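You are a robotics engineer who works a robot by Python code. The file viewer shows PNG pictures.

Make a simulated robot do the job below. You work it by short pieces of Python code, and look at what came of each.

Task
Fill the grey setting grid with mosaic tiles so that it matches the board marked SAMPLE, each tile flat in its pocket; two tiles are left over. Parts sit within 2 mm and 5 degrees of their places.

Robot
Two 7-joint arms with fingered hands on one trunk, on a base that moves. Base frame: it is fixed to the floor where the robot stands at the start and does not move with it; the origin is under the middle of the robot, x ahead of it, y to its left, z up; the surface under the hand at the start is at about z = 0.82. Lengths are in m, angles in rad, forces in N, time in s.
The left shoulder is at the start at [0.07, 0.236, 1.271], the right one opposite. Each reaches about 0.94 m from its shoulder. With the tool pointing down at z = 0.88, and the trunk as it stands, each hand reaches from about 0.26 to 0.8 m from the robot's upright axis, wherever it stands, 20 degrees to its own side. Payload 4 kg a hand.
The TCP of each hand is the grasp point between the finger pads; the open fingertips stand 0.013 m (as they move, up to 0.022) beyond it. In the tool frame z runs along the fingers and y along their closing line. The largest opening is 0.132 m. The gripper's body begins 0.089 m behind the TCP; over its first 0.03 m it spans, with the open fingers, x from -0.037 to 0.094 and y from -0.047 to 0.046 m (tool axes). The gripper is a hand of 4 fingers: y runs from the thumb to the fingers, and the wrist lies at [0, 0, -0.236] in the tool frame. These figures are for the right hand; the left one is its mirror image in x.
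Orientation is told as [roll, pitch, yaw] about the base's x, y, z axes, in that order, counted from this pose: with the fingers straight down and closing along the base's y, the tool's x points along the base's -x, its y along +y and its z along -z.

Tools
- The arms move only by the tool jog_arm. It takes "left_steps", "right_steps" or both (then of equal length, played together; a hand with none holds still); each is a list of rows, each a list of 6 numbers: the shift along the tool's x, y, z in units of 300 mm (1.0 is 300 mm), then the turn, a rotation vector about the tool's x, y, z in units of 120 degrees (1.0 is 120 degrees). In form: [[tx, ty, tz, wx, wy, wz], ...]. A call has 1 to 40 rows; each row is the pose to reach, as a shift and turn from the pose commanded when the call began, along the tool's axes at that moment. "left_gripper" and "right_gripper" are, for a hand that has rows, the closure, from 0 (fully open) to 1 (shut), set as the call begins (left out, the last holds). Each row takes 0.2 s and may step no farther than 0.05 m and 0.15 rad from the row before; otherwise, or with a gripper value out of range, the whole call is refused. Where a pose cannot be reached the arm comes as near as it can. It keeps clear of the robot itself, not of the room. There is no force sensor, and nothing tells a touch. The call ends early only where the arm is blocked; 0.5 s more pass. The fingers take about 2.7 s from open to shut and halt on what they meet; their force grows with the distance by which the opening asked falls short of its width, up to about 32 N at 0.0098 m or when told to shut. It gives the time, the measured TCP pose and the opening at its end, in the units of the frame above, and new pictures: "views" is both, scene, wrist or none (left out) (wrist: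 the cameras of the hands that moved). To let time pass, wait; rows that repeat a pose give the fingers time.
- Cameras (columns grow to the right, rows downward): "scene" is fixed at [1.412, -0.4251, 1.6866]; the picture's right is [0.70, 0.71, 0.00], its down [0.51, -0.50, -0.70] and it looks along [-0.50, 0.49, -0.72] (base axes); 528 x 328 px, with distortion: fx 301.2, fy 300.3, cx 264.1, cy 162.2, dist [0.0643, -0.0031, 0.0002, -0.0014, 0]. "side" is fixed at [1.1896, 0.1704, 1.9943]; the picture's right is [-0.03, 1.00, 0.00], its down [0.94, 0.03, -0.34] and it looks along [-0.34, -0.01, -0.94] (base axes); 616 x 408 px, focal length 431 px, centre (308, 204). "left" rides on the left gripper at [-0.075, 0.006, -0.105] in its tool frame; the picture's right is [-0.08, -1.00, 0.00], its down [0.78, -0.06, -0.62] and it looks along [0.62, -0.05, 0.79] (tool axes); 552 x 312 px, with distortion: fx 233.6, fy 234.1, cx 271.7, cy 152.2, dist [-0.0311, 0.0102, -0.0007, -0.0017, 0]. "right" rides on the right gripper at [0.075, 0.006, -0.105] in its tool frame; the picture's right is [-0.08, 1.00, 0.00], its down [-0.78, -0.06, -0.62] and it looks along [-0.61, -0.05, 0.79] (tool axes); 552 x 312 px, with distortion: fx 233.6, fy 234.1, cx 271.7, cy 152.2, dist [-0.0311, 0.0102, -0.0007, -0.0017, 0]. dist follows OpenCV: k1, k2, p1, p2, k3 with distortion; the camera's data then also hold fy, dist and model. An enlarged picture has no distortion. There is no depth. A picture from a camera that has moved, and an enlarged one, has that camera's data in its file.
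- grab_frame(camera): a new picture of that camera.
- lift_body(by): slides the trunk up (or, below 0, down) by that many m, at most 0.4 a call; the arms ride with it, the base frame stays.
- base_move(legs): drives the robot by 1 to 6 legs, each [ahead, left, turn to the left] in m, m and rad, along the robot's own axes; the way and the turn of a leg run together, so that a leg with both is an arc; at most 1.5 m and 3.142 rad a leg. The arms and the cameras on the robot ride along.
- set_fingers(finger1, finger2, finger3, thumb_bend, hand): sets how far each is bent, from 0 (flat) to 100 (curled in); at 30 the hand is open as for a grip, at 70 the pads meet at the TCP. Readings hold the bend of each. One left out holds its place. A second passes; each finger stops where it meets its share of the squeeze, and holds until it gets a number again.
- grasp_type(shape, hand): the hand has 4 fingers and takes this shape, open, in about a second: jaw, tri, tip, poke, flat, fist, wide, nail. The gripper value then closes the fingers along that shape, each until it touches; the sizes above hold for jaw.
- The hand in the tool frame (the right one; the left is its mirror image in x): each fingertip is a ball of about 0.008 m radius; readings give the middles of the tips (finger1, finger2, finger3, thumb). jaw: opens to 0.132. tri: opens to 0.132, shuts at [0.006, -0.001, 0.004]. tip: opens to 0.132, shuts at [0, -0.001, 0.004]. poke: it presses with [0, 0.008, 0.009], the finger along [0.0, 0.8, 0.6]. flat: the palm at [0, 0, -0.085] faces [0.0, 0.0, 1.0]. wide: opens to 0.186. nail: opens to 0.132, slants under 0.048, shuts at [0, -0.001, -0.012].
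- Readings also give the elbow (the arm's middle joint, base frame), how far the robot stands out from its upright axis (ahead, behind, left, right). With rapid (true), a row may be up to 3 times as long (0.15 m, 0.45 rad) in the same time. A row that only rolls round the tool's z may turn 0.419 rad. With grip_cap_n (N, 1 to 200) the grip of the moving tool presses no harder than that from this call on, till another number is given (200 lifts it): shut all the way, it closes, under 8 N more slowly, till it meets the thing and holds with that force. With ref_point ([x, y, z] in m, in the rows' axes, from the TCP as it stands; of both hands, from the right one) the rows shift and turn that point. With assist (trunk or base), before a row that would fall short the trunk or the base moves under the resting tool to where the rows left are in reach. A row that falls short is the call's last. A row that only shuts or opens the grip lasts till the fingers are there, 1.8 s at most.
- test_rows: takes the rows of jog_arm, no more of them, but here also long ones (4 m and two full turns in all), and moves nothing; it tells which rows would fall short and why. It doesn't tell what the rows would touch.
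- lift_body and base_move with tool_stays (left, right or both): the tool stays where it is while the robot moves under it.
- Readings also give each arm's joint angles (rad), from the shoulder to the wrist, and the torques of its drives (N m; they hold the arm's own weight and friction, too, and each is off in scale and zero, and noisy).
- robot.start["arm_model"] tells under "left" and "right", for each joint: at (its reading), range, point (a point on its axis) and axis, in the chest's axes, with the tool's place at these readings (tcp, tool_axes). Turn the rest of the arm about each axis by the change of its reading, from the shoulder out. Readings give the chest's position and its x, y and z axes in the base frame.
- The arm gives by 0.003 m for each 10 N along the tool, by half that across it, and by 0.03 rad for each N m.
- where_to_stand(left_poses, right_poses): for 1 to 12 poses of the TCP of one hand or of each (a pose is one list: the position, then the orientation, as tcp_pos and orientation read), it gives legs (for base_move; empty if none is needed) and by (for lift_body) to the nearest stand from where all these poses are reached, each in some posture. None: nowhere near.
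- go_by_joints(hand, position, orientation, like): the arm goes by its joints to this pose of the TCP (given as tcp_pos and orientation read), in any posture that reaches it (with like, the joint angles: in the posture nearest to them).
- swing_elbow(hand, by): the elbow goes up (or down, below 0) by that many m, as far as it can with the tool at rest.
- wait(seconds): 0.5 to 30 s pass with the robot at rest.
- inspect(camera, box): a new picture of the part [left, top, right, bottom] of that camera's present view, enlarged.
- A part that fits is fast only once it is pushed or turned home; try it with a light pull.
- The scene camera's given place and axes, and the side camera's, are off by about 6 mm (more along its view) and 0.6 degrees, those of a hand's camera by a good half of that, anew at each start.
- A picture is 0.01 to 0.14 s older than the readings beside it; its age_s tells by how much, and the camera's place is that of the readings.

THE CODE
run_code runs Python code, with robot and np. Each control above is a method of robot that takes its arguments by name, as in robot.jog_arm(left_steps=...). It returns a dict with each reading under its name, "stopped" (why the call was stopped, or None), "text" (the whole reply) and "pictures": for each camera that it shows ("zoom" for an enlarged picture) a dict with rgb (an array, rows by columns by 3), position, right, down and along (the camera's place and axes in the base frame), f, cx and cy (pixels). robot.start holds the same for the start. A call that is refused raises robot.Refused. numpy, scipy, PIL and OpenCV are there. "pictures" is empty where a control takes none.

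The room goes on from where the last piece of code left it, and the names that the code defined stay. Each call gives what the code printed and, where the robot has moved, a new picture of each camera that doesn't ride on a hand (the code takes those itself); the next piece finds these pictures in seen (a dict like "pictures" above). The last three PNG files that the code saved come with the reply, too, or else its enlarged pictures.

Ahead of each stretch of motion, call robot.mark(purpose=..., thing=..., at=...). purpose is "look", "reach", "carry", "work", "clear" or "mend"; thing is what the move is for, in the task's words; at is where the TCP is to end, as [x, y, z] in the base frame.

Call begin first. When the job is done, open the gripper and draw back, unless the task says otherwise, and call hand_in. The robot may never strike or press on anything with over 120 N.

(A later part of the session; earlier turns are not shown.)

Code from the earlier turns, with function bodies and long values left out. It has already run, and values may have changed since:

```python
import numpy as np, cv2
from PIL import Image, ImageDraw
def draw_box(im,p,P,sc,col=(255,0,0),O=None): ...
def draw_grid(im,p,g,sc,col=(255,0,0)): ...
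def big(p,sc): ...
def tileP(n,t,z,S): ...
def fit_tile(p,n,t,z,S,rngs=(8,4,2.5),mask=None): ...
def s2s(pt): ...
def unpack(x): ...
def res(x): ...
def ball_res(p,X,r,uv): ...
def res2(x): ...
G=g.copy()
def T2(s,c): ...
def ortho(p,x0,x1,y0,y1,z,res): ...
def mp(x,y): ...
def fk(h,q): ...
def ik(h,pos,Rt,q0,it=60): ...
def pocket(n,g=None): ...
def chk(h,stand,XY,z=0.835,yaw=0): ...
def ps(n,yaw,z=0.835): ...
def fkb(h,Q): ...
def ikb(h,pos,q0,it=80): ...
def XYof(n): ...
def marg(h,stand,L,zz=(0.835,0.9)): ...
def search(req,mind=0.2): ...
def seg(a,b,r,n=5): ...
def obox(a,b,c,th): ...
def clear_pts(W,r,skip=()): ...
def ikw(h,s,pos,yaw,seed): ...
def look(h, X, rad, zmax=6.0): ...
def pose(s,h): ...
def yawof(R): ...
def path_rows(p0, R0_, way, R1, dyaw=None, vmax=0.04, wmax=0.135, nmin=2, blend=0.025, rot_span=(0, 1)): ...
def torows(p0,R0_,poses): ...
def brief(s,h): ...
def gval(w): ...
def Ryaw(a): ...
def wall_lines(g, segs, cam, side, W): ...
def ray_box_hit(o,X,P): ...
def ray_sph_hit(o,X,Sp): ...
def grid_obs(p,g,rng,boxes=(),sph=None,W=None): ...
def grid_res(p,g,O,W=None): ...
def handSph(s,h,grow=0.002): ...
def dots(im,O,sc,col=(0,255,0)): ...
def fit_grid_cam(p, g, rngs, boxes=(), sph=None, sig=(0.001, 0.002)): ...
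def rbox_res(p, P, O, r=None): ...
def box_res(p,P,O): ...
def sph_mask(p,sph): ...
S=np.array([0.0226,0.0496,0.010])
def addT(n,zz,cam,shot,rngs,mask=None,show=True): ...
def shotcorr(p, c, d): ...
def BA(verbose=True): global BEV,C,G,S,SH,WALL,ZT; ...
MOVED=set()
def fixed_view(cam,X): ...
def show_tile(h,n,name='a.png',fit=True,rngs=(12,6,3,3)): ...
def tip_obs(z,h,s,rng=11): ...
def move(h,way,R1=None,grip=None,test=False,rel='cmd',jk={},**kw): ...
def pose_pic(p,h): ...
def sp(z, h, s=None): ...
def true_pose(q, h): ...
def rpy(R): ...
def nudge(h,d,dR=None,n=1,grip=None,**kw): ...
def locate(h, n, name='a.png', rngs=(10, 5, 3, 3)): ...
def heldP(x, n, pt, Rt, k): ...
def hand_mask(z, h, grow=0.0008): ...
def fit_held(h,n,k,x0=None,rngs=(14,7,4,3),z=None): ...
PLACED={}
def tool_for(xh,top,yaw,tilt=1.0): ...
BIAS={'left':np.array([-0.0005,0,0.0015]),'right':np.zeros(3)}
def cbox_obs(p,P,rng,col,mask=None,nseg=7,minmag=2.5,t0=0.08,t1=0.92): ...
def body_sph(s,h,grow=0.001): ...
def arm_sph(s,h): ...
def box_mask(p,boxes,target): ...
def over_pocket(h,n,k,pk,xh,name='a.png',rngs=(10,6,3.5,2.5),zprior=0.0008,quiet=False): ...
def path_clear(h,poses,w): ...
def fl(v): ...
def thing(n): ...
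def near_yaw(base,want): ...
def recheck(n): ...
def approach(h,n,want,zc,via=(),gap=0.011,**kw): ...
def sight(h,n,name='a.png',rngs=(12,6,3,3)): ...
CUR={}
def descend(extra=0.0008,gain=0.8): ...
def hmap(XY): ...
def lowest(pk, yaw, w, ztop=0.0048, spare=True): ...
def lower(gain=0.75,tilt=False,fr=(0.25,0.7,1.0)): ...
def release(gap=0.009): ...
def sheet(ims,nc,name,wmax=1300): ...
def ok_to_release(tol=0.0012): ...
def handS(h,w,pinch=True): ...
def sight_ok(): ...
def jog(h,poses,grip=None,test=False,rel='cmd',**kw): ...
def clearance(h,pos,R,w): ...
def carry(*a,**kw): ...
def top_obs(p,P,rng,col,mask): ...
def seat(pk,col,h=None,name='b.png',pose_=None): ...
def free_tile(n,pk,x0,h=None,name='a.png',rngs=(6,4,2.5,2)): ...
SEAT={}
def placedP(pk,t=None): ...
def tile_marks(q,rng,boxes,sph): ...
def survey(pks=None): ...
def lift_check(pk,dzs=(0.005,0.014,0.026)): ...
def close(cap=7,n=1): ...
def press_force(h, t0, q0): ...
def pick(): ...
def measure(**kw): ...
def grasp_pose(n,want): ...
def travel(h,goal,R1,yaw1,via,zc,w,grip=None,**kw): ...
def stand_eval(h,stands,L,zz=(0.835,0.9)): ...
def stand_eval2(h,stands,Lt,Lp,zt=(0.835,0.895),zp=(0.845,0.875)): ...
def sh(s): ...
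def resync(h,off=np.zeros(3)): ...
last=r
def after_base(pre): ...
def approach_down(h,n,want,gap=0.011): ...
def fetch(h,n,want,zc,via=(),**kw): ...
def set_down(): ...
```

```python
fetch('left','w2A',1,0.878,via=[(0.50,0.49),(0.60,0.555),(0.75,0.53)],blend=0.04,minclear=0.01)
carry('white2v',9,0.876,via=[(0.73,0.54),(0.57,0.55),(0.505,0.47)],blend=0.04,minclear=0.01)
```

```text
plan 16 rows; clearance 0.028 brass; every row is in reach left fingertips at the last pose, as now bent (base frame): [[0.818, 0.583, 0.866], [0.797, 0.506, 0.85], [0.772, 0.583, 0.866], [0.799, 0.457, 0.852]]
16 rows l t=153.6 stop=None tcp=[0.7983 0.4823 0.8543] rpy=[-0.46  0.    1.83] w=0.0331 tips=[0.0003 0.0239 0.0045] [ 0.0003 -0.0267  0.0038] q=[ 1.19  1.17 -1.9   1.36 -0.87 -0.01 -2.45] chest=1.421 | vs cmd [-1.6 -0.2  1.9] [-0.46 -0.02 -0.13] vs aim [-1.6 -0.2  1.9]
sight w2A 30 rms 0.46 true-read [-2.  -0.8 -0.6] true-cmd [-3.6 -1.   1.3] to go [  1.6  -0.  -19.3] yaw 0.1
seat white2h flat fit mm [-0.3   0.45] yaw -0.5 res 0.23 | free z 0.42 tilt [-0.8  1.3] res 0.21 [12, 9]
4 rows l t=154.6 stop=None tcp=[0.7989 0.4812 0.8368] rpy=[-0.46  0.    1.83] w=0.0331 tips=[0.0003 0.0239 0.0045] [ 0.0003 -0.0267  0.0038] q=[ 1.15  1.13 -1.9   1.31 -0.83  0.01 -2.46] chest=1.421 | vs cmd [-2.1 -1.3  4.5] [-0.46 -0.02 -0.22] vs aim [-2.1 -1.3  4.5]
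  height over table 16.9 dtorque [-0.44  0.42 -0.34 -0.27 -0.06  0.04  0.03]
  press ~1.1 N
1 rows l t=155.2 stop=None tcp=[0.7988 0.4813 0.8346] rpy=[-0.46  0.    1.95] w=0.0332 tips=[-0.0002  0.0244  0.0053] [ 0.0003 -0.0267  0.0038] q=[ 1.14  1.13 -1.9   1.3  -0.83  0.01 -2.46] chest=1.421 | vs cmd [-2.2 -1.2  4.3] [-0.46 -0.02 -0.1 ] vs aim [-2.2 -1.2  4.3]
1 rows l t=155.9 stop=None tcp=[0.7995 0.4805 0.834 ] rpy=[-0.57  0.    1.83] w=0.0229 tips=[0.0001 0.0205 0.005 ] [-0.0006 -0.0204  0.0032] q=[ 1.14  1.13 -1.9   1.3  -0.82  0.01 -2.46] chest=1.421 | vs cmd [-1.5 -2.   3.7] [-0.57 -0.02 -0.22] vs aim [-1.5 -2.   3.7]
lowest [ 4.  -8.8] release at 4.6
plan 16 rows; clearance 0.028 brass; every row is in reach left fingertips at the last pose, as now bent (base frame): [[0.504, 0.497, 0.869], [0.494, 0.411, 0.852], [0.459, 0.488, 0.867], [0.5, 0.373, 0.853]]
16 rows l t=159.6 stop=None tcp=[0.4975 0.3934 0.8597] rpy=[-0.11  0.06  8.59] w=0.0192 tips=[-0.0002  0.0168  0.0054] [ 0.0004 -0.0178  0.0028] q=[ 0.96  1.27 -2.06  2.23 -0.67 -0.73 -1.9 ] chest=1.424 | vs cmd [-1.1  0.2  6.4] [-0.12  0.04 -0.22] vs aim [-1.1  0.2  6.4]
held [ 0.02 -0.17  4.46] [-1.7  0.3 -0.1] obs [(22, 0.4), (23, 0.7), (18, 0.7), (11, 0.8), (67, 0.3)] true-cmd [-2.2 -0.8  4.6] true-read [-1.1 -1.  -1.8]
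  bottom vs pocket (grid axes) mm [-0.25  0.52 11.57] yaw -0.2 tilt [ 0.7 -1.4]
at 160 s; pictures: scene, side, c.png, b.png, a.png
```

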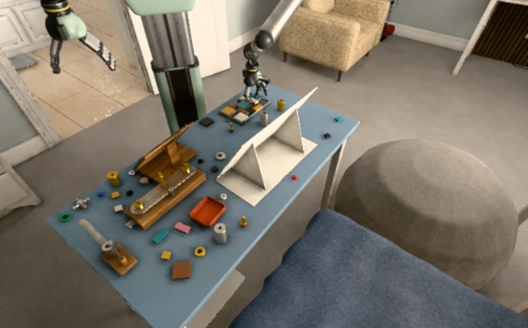

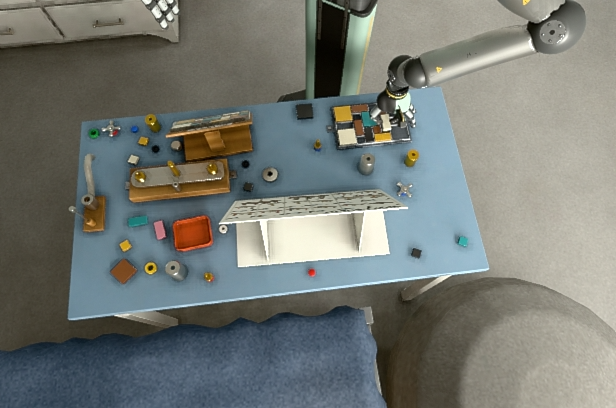

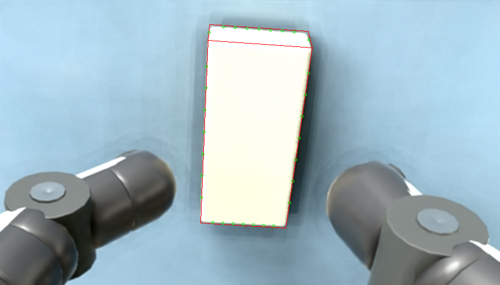

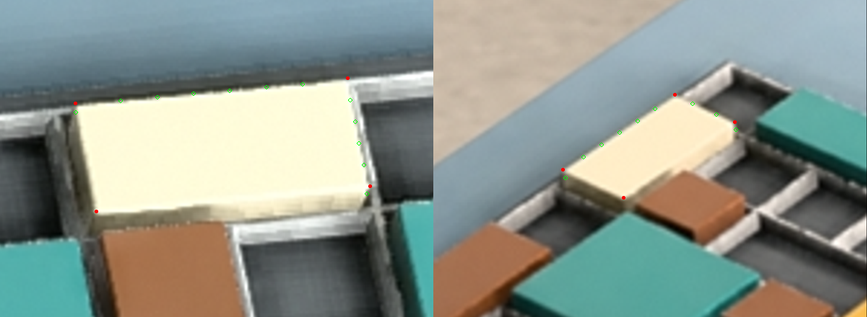

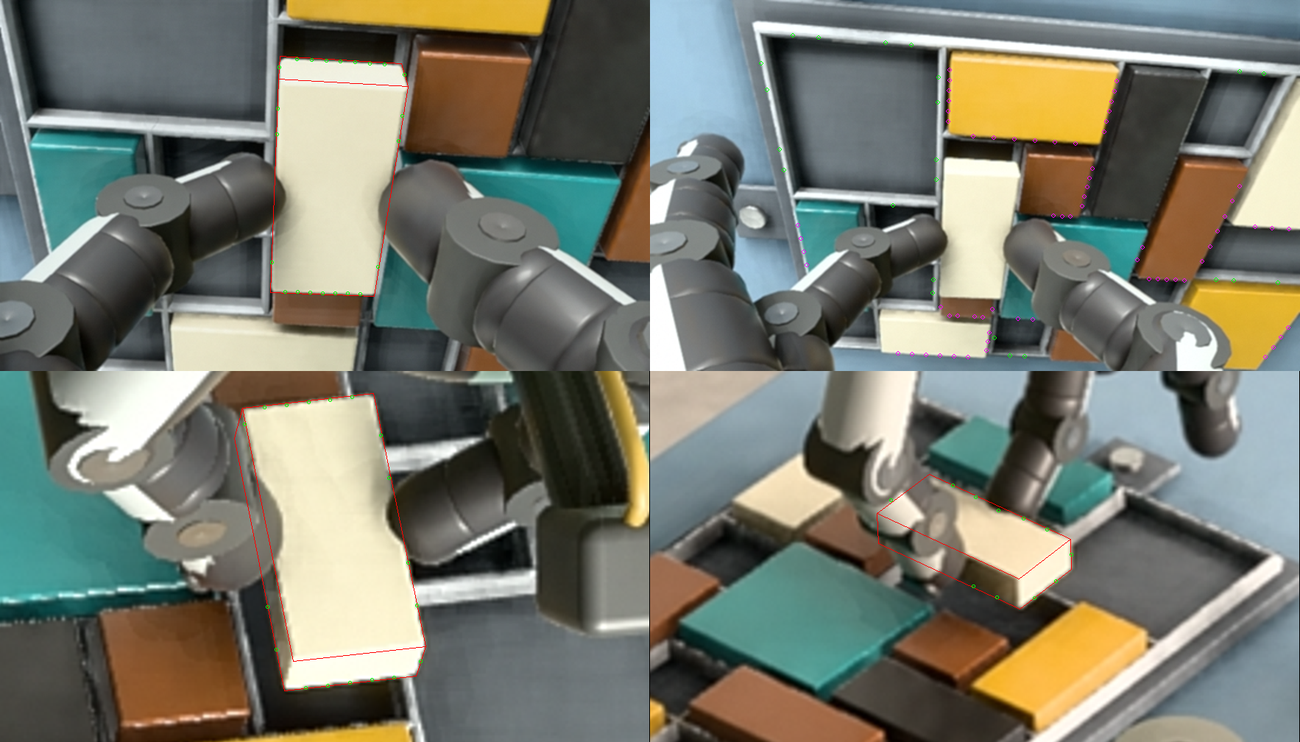

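```python
def close(cap=7,n=1):
    h=CUR['h']; r=nudge(h,[0,0,0],n=n,grip=1.0,grip_cap_n=cap)
    if last[h+'_width']>CUR['w']-0.0012: r=nudge(h,[0,0,0],n=1,grip=1.0)
    MOVED.add(CUR['n']); return r
set_down()
BIAS['left']=np.array([-0.0022,-0.0008,0.0028])
approach('left','t1',-20,0.878,via=[(0.52,0.50),(0.62,0.56)],blend=0.04,dry=True);
approach('left','t1',70,0.878,via=[(0.52,0.50),(0.62,0.56)],blend=0.04,dry=True);
for yw in(9,99,189): print(yw,np.round(np.array(lowest('teal1',near_yaw(G[3],yw),S[0]))*1000,1),np.round(np.array(lowest('black1f',near_yaw(G[3],yw),S[0]))*1000,1))
```

```text
3 rows l t=160.7 stop=None tcp=[0.4974 0.3919 0.8515] rpy=[-0.17  0.11  9.17] w=0.0192 tips=[-0.0002  0.0168  0.0054] [ 0.0004 -0.0178  0.0028] q=[ 0.95  1.26 -2.06  2.21 -0.65 -0.72 -1.91] chest=1.424 | vs cmd [-1.5 -0.9  5.1] [-0.19  0.09  0.15] vs aim [-1.5 -0.9  5.1]
held [-0.04 -0.24  4.3 ] [-1.8  0.2 -0.1] obs [(22, 0.5), (20, 0.8), (18, 0.8), (11, 0.5), (54, 0.3)] true-cmd [-1.5  0.1  4.1] true-read [-0.  1. -1.]
  bottom vs pocket (grid axes) mm [0.8  0.75 4.32] yaw 0.33 tilt [ 0.7 -1.4]
1 rows l t=162.9 stop=None tcp=[0.497  0.3915 0.8503] rpy=[-0.17  0.11  9.17] w=0.0311 tips=[0.0003 0.0228 0.0046] [ 0.0003 -0.0249  0.0039] q=[ 0.95  1.26 -2.06  2.21 -0.65 -0.72 -1.91] chest=1.424 | vs cmd [-1.9 -1.3  3.9] [-0.19  0.09  0.15] vs aim [-1.9 -1.3  3.9]
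seat white2v flat fit mm [-0.24  0.2 ] yaw 1.0 res 0.18 | free z 0.11 tilt [-0.6  0. ] res 0.18 [13, 7, 20]
plan 16 rows; clearance 0.025 brass; every row is in reach left fingertips at the last pose, as now bent (base frame): [[0.911, 0.689, 0.866], [0.863, 0.623, 0.85], [0.867, 0.702, 0.864], [0.847, 0.578, 0.851]]
plan 16 rows; clearance 0.020 brass; every row is in reach left fingertips at the last pose, as now bent (base frame): [[0.767, 0.656, 0.866], [0.833, 0.609, 0.85], [0.754, 0.612, 0.864], [0.879, 0.593, 0.851]]
9 [4.  1.2] [ 4.  -8.8]
99 [3.2 1.2] [ 3.2 -8.8]
189 [ 4.  -8.8] [4.  1.2]
at 163 s; pictures: scene, side, a.png, b.png
```

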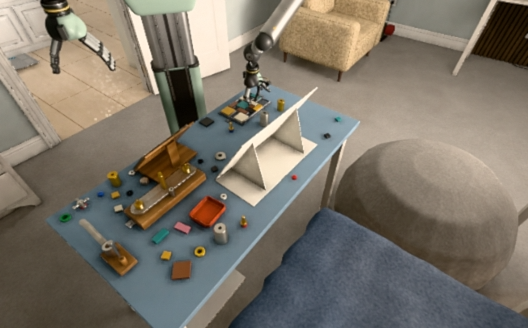

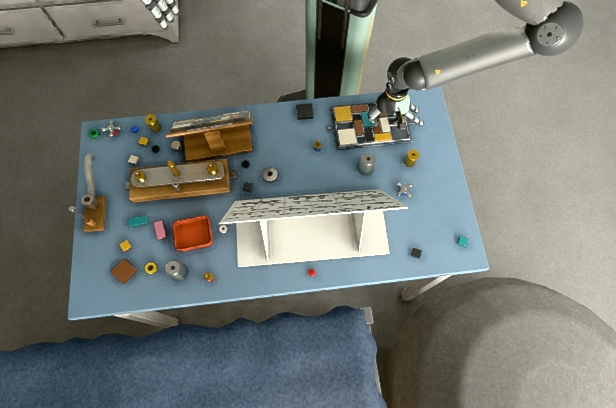

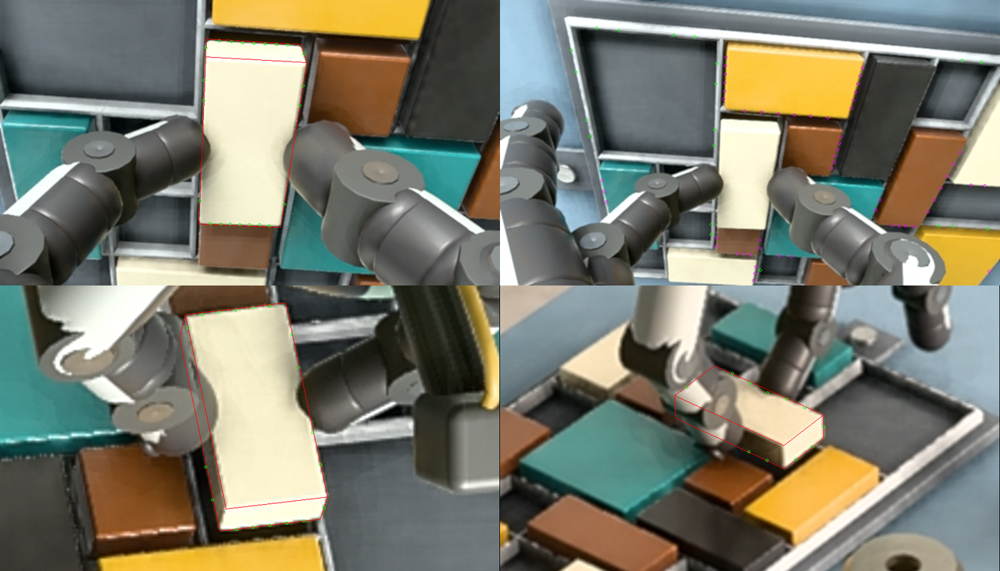

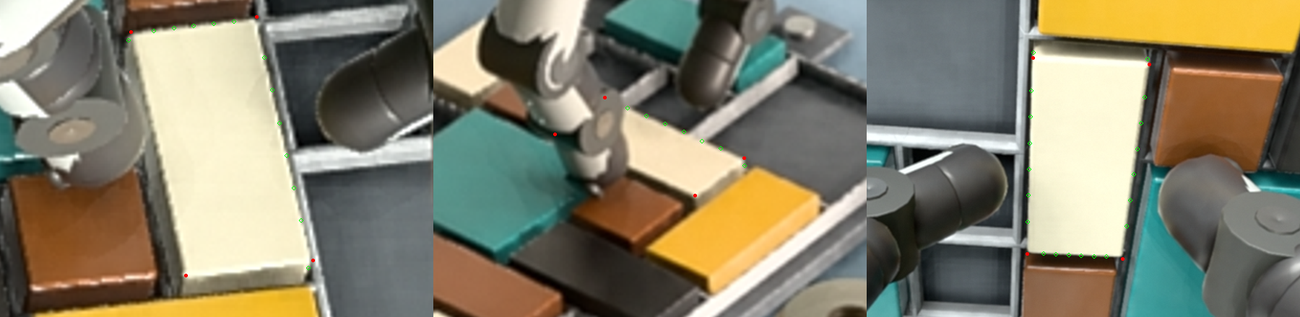

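```python
fetch('left','t1',70,0.878,via=[(0.52,0.50),(0.62,0.56)],blend=0.04,minclear=0.01)
carry('teal1',99,0.874,via=[(0.60,0.555),(0.525,0.49),(0.53,0.37)],blend=0.04,minclear=0.008)
```

```text
plan 16 rows; clearance 0.020 brass; every row is in reach left fingertips at the last pose, as now bent (base frame): [[0.767, 0.656, 0.866], [0.833, 0.609, 0.85], [0.754, 0.612, 0.864], [0.879, 0.593, 0.851]]
16 rows l t=167.4 stop=None tcp=[0.8553 0.6008 0.8562] rpy=[-0.06  0.23 70.36] w=0.0330 tips=[0.0001 0.0232 0.0048] [-0.0001 -0.0262  0.0043] q=[ 1.09  1.09 -1.84  0.83 -0.88  0.28 -1.6 ] chest=1.424 | vs cmd [-1.6 -1.4  3.6] [-0.24  0.02 -0.35] vs aim [-1.6 -1.4  3.6]
sight t1 14 rms 0.19 true-read [-0.2 -0.2 -0.5] true-cmd [-1.8 -1.5  3.1] to go [ -0.4   0.7 -21.3] yaw 0.5
seat white2v flat fit mm [-0.14  0.18] yaw 0.7 res 0.25 | free z 0.29 tilt [-0.7 -0.1] res 0.22 [13, 10]
4 rows l t=168.7 stop=None tcp=[0.8552 0.601  0.8334] rpy=[ 0.    0.23 70.93] w=0.0330 tips=[0.0001 0.0232 0.0048] [-0.0001 -0.0262  0.0043] q=[ 1.04  1.03 -1.85  0.73 -0.84  0.32 -1.59] chest=1.424 | vs cmd [-1.4 -1.7  2.9] [-0.22  0.07 -0.27] vs aim [-1.4 -1.7  2.9]
  height over table 13.5 dtorque [-0.7   0.51 -0.19  0.59 -0.14 -0.1   0.03]
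  press ~-0.3 N
1 rows l t=169.4 stop=None tcp=[0.8557 0.6006 0.8336] rpy=[-0.06  0.23 70.82] w=0.0212 tips=[-0.0007  0.0181  0.0053] [ 0.0008 -0.0218  0.0039] q=[ 1.04  1.03 -1.85  0.74 -0.84  0.32 -1.59] chest=1.424 | vs cmd [-0.9 -2.1  3.1] [-0.24  0.02 -0.38] vs aim [-0.9 -2.1  3.1]
lowest [3.2 1.2] release at 3.8
plan 19 rows; clearance 0.015 steel; every row is in reach left fingertips at the last pose, as now bent (base frame): [[0.445, 0.326, 0.868], [0.531, 0.316, 0.852], [0.455, 0.281, 0.865], [0.569, 0.322, 0.852]]
19 rows l t=174.4 stop=None tcp=[0.5478 0.3193 0.8573] rpy=[ 0.23  0.17 98.66] w=0.0200 tips=[0.0008 0.0169 0.0037] [ 0.0007 -0.0183  0.0034] q=[ 1.    1.06 -1.89  2.11 -0.94 -0.64 -0.08] chest=1.424 | vs cmd [-3.1  0.1  4.6] [-0.2   0.2  -0.15] vs aim [-3.1  0.1  4.6]
held [-0.86 -1.59  4.92] [-2.9  0.6 -0.4] obs [(22, 0.4), (6, 0.2), (5, 1.0), (8, 0.5), (44, 0.3)] true-cmd [-3.8  0.3  4.2] true-read [-0.7  0.2 -0.4]
  bottom vs pocket (grid axes) mm [-0.57  2.02 10.1 ] yaw 0.09 tilt [2.9 1.2]
at 174 s; pictures: scene, side, c.png, b.png, a.png
```

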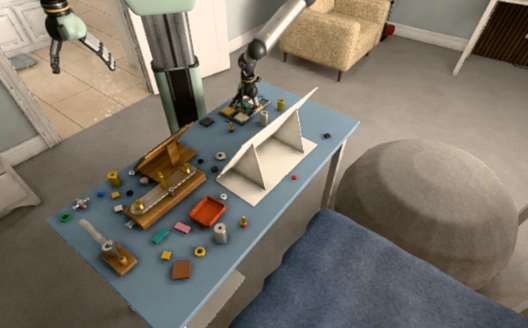

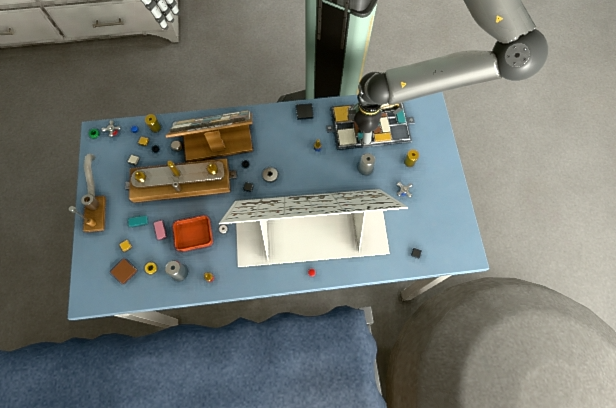

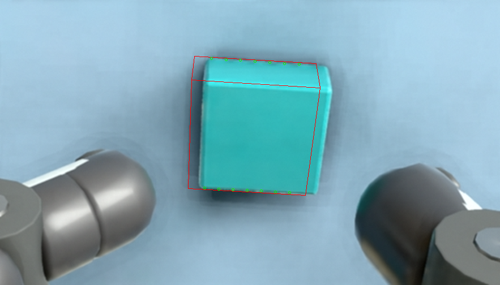

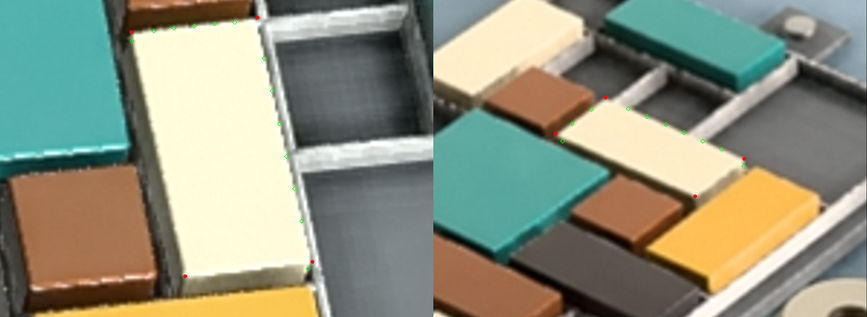

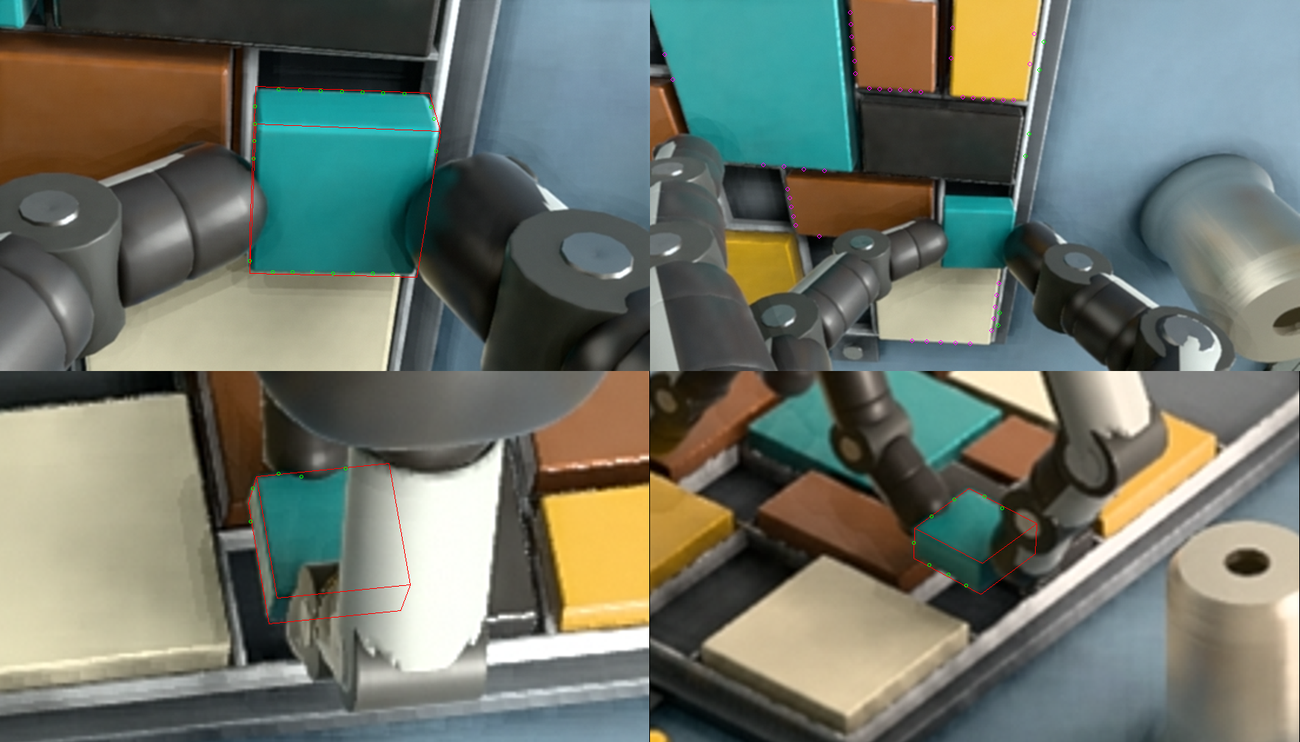

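```python
sight.__defaults__=('a.png',(26,12,6,3,3))
set_down()
```

```text
3 rows l t=175.4 stop=None tcp=[0.5491 0.315  0.8503] rpy=[ 0.23  0.17 98.66] w=0.0200 tips=[0.0008 0.0169 0.0037] [ 0.0007 -0.0183  0.0034] q=[ 0.98  1.04 -1.89  2.09 -0.92 -0.64 -0.09] chest=1.424 | vs cmd [-2.5 -2.6  4.2] [-0.2   0.2  -0.07] vs aim [-2.5 -2.6  4.2]
held [-0.9  -1.62  4.94] [-2.9  1.2 -0.5] obs [(22, 0.4), (6, 0.1), (5, 1.5), (5, 0.5), (39, 0.3)] true-cmd [-3.4 -0.4  3.6] true-read [-0.9  2.2 -0.6]
  bottom vs pocket (grid axes) mm [ 0.24 -0.48  2.88] yaw 0.25 tilt [2.7 1.8]
1 rows l t=176.9 stop=None tcp=[0.5494 0.3154 0.8507] rpy=[ 0.23  0.17 98.66] w=0.0320 tips=[0.0005 0.0229 0.0054] [-0.0004 -0.0249  0.0028] q=[ 0.98  1.04 -1.89  2.09 -0.92 -0.64 -0.09] chest=1.424 | vs cmd [-2.2 -2.2  4.6] [-0.2   0.2  -0.07] vs aim [-2.2 -2.2  4.6]
seat teal1 flat fit mm [-0.34  0.38] yaw -0.2 res 0.25 | free z 0.24 tilt [1.  0.4] res 0.14 [5, 5, 20]
at 177 s; pictures: scene, side, a.png, b.png
```

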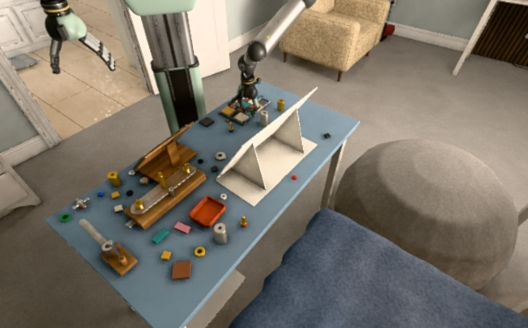

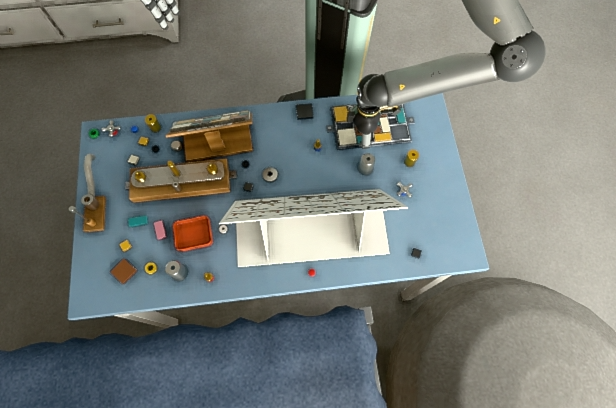

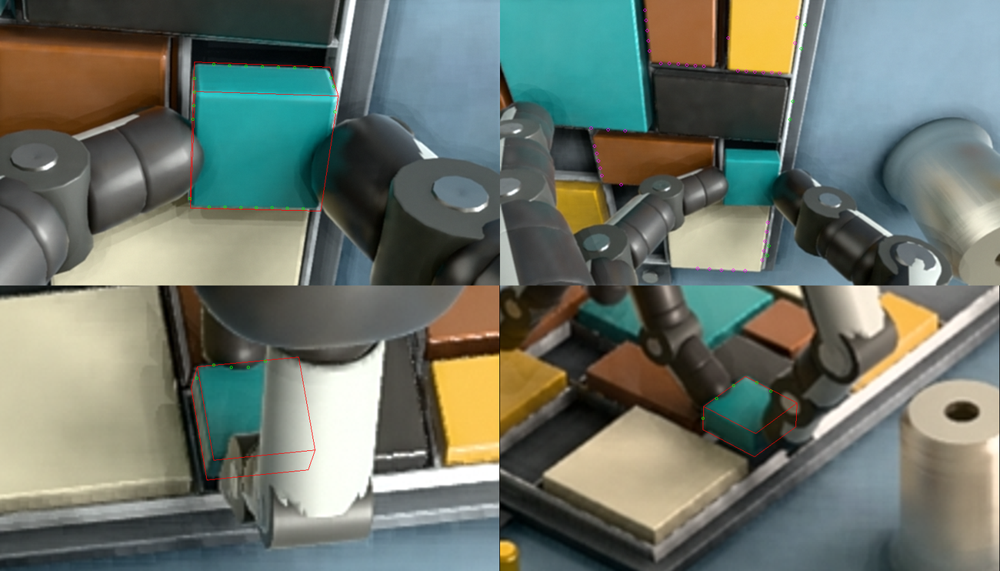

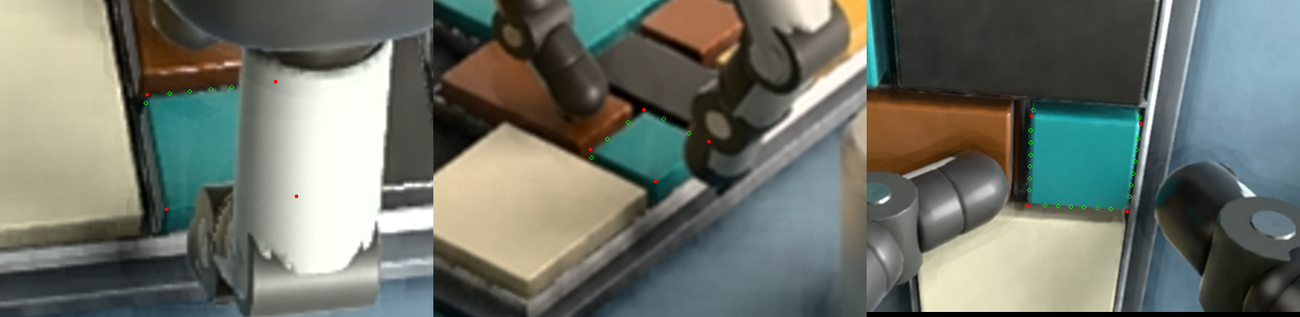

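```python
def arm_clear(h,pos,yaw,seed=None):
    q,e,mg,pts_=ikw(h,last,pos,np.degrees(yaw),last[h+'_joint angles'] if seed is None else seed); s=dict(last); s[h+'_joint angles']=q; a=arm_sph(s,h)
    return q.round(2),round(e,4),round(mg,2),clear_pts(a[:,:3],a[:,3])
pg,R,k,w,yaw=grasp_pose('k1B',72)
for dz in(0,0.02,0.04): print(arm_clear('left',pg+[0,0,dz],yaw),clearance('left',pg+[0,0,dz],R,0.034))
approach('left','k1B',72,0.876,via=[(0.53,0.38),(0.525,0.49),(0.60,0.555),(0.84,0.53)],blend=0.04,dry=True);
```

```text
(array([ 1.05,  0.78, -1.63,  0.58, -1.02,  0.15, -1.57]), np.float64(0.0), np.float64(0.45), (np.float64(0.037234868901972265), 'instr')) (np.float64(0.03009773866680905), 'instr')
(array([ 1.08,  0.85, -1.61,  0.7 , -1.05,  0.1 , -1.54]), np.float64(0.0), np.float64(0.41), (np.float64(0.040122203603310536), 'instr')) (np.float64(0.030087748097176834), 'instr')
(array([ 1.11,  0.9 , -1.61,  0.79, -1.08,  0.08, -1.51]), np.float64(0.0), np.float64(0.38), (np.float64(0.044515889504554707), 'instr')) (np.float64(0.034413993674498045), 'instr')
plan 19 rows; clearance 0.012 steel; every row is in reach left fingertips at the last pose, as now bent (base frame): [[0.803, 0.522, 0.866], [0.871, 0.477, 0.851], [0.79, 0.478, 0.866], [0.917, 0.463, 0.853]]
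at 177 s; pictures: scene, side
```

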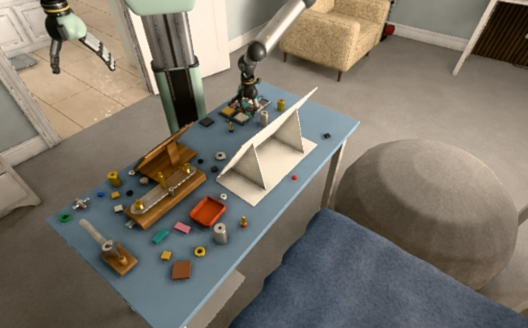

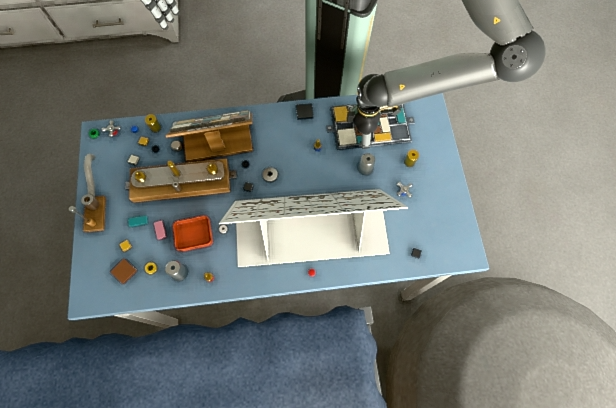

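```python
approach('left','k1B',72,0.876,via=[(0.53,0.38),(0.525,0.49),(0.60,0.555),(0.84,0.53)],blend=0.04)
x=seat('teal1','t',name=None); SEAT['teal1']=x[0][[0,1,5]]
```

```text
plan 19 rows; clearance 0.012 steel; every row is in reach left fingertips at the last pose, as now bent (base frame): [[0.803, 0.522, 0.866], [0.871, 0.477, 0.851], [0.79, 0.478, 0.866], [0.917, 0.463, 0.853]]
19 rows l t=181.5 stop=None tcp=[0.8916 0.469  0.8537] rpy=[ 0.06 -0.17 72.71] w=0.0336 tips=[0.0002 0.0241 0.0052] [-0.0004 -0.0263  0.0031] q=[ 1.17  0.88 -1.84  0.82 -0.97  0.18 -1.4 ] chest=1.421 | vs cmd [-3.3 -2.   1.1] [ 0.18  0.   -0.14] vs aim [-3.3 -2.   1.1]
sight k1B 31 rms 0.52 true-read [-1.7  1.2  1.7] true-cmd [-5.1 -0.8  2.7] to go [  2.9  -0.  -20.9] yaw 0.2
seat teal1 flat fit mm [-0.55  0.68] yaw 0.2 res 0.13 | free z 0.45 tilt [0.3 0.2] res 0.09 [11, 6]
at 182 s; pictures: scene, side, a.png
```

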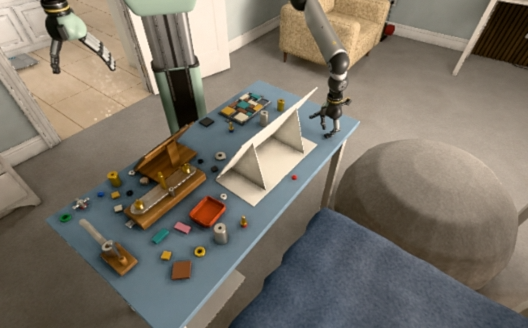

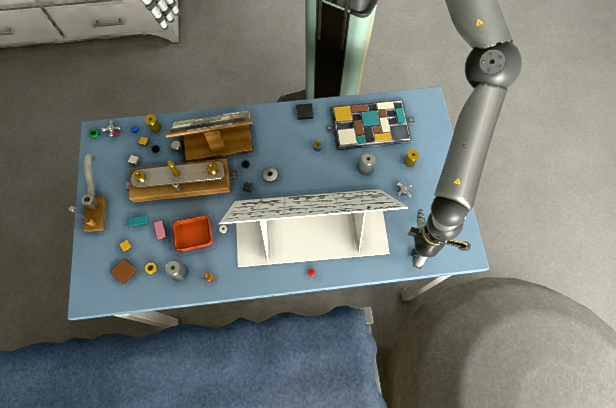

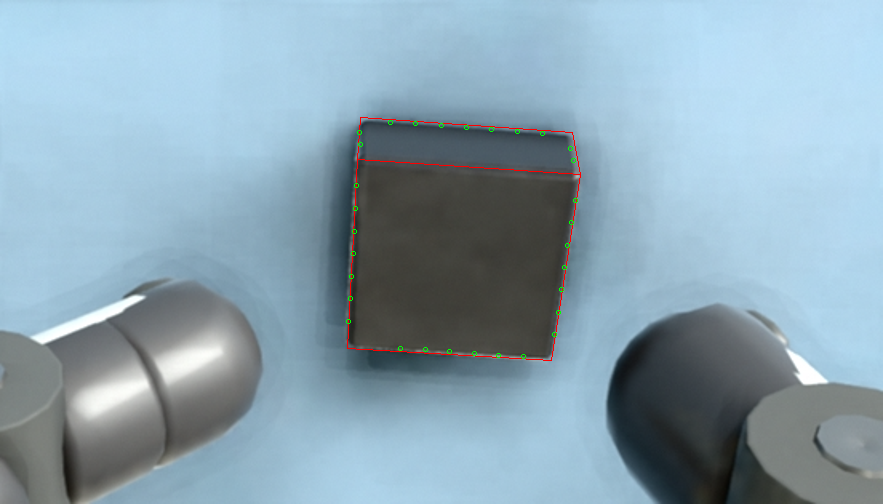

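```python
pick(); xh=lift_check('black1f')
assert xh[2]<0.0058 and last['left_width']>0.017
carry('black1f',99,0.874,via=[(0.84,0.53),(0.60,0.555),(0.49,0.50)],blend=0.04,minclear=0.01,xh=xh*[1,1,1,0,0,1])
```

```text
4 rows l t=182.8 stop=None tcp=[0.8942 0.4693 0.8324] rpy=[ 0.06 -0.06 72.71] w=0.0337 tips=[0.0002 0.0241 0.0052] [-0.0004 -0.0263  0.0031] q=[ 1.13  0.82 -1.85  0.7  -0.93  0.24 -1.42] chest=1.421 | vs cmd [-2.8 -1.7  1.5] [ 0.07  0.04 -0.35] vs aim [-2.8 -1.7  1.5]
  height over table 12.5 dtorque [ 0.05 -0.73 -1.48 -1.03  0.05  0.08 -0.03]
  press ~9.6 N
1 rows l t=184.3 stop=None tcp=[0.8943 0.4693 0.8323] rpy=[ 0.06 -0.06 72.71] w=0.0215 tips=[-0.0012  0.0158  0.0049] [ 0.0001 -0.0202  0.0036] q=[ 1.13  0.82 -1.85  0.7  -0.93  0.23 -1.42] chest=1.421 | vs cmd [-2.7 -1.7  1.4] [ 0.07  0.04 -0.35] vs aim [-2.7 -1.7  1.4]
3 rows l t=185.4 stop=None tcp=[0.8948 0.4711 0.8608] rpy=[ 0.06 -0.17 72.71] w=0.0205 tips=[-0.0012  0.0158  0.0049] [ 0.0001 -0.0202  0.0036] q=[ 1.18  0.88 -1.84  0.81 -0.98  0.19 -1.4 ] chest=1.421 | vs cmd [-2.2  0.1  3.9] [ 0.18  0.   -0.35] vs aim [-2.2  0.1  3.9]
held mm [ 0.69 -1.4   5.03] deg [-1.66  0.    0.11] sd [0.23 0.13 0.5 ] [1.3 1.3 0.7] n 19 rms 0.17
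lowest [ 3.2 -8.8] release at 3.8
plan 18 rows; clearance 0.034 instr; every row is in reach left fingertips at the last pose, as now bent (base frame): [[0.371, 0.424, 0.853], [0.435, 0.411, 0.851], [0.371, 0.377, 0.856], [0.471, 0.416, 0.853]]
18 rows l t=190.0 stop=None tcp=[0.4495 0.4118 0.8569] rpy=[ 0.17  0.   98.78] w=0.0203 tips=[-0.0012  0.0158  0.0049] [ 0.     -0.0186  0.0033] q=[ 0.8   1.34 -2.05  2.29 -0.5  -0.82 -0.48] chest=1.425 | vs cmd [-3.8 -1.9  4. ] [-0.03  0.17 -0.15] vs aim [-3.8 -1.9  4. ]
held [-3.35 -0.76 -2.6 ] [ -0.7 -14.2  -1.9] obs [(21, 0.7), (20, 0.5), (2, 0.5), (2, 2.8), (34, 0.4)] true-cmd [-3.6 -1.7  4.2] true-read [0.2 0.2 0.2]
  bottom vs pocket (grid axes) mm [-2.32  5.85 18.15] yaw 1.82 tilt [  3.  -13.8]
at 190 s; pictures: scene, side, c.png, a.png
```

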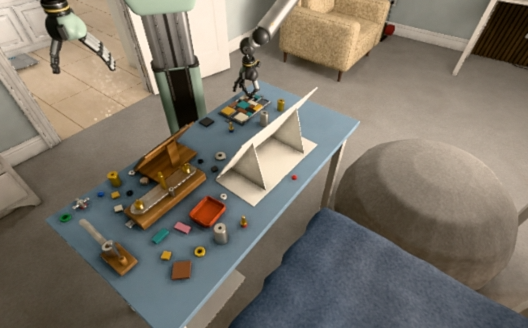

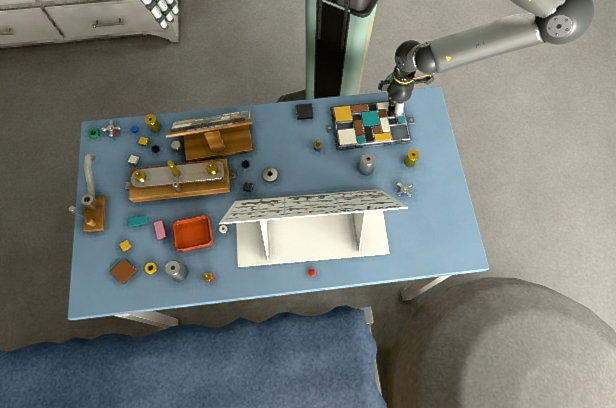

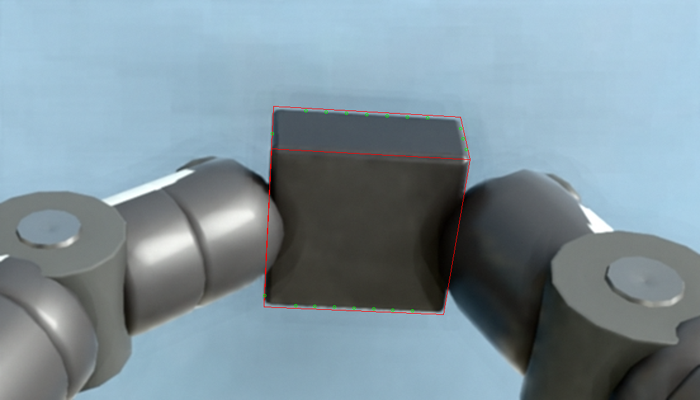

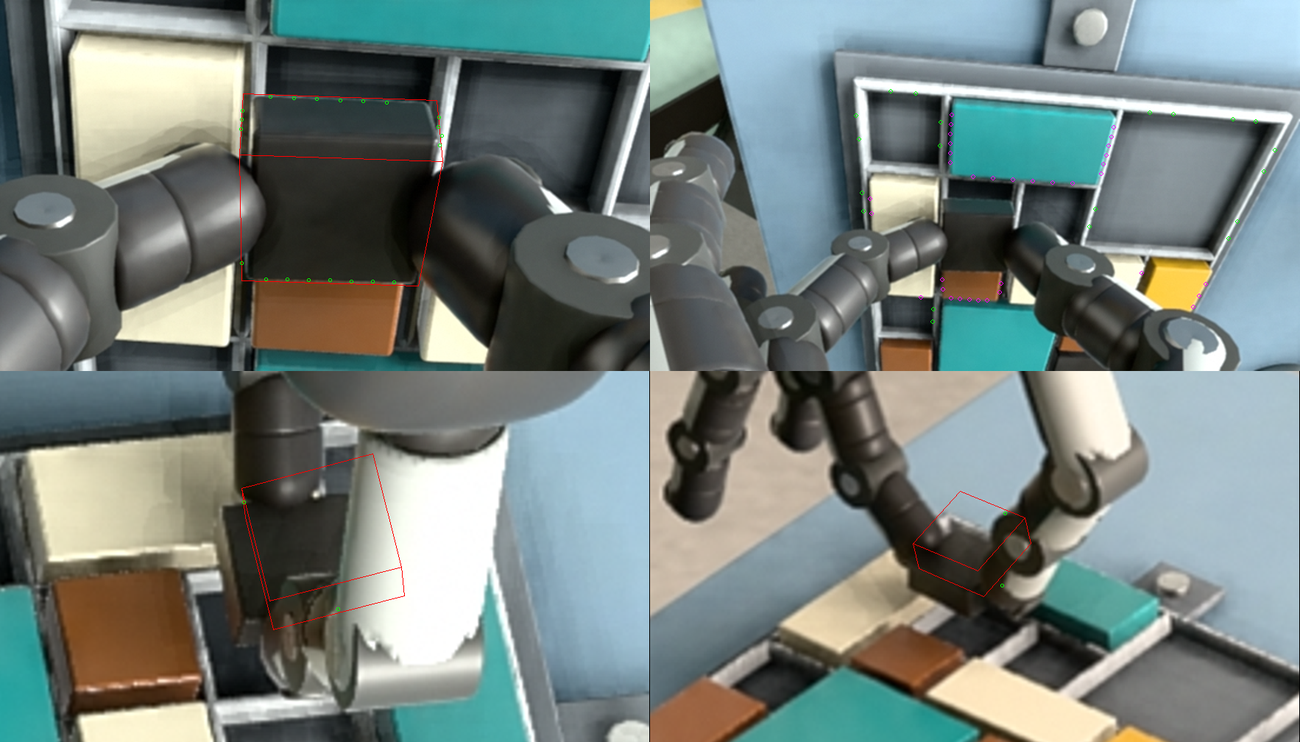

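```python
import inspect, glob
import re
def src(name):
    out=None
    for i in ['']+list(range(2,30)):
        try: t=open(f'lib{i}.py').read()
        except: continue
        m=list(re.finditer(r'^def '+name+r'\(.*?(?=^\S|\Z)',t.replace('\ndef ','\n\ndef '),flags=re.S|re.M))
        ms=[mm for mm in re.finditer(r'^def '+name+r'\(',t,flags=re.M)]
        if ms:
            s=ms[-1].start(); rest=t[s:]; lines=rest.split('\n'); o=[lines[0]]
            for l in lines[1:]:
                if l and not l[0].isspace(): break
                o.append(l)
            out=(i,'\n'.join(o))
    return out
for nm in ['measure','lower','release','set_down','carry','lift_check','pick','fetch','approach','sight','approach_down','seat','cbox_obs','lowest']:
    s=src(nm); print('#',nm, s[0] if s else None, globals()[nm].__code__.co_filename); print(s[1] if s else '')
```

```text
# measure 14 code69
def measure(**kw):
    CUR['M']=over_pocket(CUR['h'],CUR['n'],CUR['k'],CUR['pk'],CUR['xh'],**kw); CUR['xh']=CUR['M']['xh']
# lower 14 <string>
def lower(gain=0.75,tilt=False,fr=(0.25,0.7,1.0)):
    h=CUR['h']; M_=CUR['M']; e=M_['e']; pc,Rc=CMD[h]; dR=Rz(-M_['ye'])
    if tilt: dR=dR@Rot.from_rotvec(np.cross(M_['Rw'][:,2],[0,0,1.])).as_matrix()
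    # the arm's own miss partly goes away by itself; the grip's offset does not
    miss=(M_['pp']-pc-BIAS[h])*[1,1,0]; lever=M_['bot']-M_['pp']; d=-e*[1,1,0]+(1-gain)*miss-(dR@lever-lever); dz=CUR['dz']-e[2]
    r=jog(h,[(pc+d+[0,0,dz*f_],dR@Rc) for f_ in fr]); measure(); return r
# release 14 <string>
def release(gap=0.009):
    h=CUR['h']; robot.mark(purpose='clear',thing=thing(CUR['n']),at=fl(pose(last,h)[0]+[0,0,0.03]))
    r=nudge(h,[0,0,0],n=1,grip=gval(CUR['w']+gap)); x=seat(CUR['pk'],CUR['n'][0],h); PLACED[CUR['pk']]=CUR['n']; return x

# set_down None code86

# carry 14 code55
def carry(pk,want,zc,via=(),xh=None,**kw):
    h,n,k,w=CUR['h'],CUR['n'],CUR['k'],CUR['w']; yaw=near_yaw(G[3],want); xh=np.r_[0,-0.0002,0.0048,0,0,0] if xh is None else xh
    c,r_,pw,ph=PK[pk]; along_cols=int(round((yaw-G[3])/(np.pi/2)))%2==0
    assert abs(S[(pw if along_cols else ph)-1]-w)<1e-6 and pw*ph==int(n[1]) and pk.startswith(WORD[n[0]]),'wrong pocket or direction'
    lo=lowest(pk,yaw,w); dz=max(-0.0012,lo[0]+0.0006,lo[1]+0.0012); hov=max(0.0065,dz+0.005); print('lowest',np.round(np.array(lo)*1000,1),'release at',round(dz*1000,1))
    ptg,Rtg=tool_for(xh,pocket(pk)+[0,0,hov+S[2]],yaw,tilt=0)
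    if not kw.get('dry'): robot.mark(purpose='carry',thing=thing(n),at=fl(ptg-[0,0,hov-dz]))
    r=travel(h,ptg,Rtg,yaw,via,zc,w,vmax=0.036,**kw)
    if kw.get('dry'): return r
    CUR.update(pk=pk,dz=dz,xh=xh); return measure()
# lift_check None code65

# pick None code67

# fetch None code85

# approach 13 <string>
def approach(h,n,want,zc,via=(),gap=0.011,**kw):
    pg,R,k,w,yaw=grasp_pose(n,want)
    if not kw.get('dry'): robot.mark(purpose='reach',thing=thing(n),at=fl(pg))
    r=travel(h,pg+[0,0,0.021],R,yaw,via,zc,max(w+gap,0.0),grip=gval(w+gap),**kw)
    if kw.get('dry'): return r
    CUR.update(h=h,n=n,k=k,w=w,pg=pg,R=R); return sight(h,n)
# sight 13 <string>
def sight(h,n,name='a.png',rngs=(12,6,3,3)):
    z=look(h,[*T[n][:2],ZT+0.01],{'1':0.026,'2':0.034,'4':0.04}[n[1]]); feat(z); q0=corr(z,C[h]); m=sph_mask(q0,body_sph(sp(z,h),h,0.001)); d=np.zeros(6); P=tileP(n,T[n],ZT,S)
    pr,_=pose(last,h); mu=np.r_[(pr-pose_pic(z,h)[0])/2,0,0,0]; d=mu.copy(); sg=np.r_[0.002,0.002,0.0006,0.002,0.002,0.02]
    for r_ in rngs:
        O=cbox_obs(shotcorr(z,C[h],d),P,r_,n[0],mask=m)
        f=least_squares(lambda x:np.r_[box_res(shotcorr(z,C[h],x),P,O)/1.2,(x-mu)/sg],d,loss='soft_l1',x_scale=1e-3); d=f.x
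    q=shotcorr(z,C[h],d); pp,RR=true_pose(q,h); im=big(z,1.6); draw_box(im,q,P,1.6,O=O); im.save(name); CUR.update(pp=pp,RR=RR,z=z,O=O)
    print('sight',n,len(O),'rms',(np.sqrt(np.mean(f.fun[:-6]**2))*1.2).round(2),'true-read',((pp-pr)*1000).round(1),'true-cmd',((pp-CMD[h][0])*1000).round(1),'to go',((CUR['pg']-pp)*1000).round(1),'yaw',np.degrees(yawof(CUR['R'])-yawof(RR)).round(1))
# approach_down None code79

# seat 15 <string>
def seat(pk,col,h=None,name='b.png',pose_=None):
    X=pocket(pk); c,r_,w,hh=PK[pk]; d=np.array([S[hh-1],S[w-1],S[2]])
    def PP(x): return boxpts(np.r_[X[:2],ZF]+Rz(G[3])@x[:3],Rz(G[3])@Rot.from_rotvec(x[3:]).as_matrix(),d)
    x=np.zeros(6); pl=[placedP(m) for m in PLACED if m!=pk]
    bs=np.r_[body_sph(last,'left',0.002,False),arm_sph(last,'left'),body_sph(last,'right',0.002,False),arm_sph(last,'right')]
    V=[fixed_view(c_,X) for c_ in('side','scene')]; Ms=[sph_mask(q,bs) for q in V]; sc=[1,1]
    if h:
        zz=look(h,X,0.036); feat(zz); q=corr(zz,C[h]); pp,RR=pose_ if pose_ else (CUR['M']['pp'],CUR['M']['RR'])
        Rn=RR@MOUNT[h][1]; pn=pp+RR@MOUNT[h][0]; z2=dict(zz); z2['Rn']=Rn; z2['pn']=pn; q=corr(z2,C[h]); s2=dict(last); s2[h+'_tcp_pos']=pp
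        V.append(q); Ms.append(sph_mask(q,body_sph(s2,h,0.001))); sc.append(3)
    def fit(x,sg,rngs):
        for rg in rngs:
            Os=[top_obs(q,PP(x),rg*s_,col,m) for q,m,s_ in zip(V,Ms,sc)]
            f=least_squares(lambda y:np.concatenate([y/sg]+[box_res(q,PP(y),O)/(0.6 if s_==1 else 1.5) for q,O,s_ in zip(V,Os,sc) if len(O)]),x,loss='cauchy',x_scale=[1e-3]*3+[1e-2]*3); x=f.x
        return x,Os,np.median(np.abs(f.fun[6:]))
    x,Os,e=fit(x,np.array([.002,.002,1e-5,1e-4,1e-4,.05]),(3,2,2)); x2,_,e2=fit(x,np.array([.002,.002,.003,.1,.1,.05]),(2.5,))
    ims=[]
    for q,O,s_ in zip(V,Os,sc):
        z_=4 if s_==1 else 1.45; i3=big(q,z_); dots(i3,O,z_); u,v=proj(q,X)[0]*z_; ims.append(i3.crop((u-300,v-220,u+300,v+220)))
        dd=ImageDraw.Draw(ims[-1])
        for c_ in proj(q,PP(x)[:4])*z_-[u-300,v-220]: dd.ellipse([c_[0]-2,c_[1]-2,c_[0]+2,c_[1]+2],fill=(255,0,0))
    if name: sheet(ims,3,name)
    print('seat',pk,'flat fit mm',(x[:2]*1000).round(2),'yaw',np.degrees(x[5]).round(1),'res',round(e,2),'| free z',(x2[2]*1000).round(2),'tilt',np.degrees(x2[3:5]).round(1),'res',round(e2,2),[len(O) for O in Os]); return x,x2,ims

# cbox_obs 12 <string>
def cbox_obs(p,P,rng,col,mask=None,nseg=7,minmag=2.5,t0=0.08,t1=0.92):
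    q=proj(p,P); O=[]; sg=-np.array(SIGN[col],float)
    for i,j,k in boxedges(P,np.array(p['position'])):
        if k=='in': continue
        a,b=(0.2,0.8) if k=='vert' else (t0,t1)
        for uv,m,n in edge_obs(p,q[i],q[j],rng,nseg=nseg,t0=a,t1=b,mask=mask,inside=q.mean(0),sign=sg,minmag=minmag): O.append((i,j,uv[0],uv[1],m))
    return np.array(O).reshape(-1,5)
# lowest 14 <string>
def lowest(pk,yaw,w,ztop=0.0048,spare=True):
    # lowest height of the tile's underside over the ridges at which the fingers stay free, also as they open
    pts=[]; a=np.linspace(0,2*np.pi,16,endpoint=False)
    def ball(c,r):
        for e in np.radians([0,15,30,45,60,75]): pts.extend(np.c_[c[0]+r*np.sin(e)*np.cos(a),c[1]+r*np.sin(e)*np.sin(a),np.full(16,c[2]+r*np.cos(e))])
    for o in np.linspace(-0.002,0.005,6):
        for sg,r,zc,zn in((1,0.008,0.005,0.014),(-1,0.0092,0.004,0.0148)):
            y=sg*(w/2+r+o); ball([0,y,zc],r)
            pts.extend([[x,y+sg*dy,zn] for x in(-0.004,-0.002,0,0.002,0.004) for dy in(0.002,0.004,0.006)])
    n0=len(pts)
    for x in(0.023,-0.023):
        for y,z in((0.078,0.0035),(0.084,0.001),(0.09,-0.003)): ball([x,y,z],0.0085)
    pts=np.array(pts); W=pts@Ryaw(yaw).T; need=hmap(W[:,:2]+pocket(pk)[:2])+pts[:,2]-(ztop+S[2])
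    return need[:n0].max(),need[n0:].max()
at 190 s; pictures: none, as the robot has not moved
```

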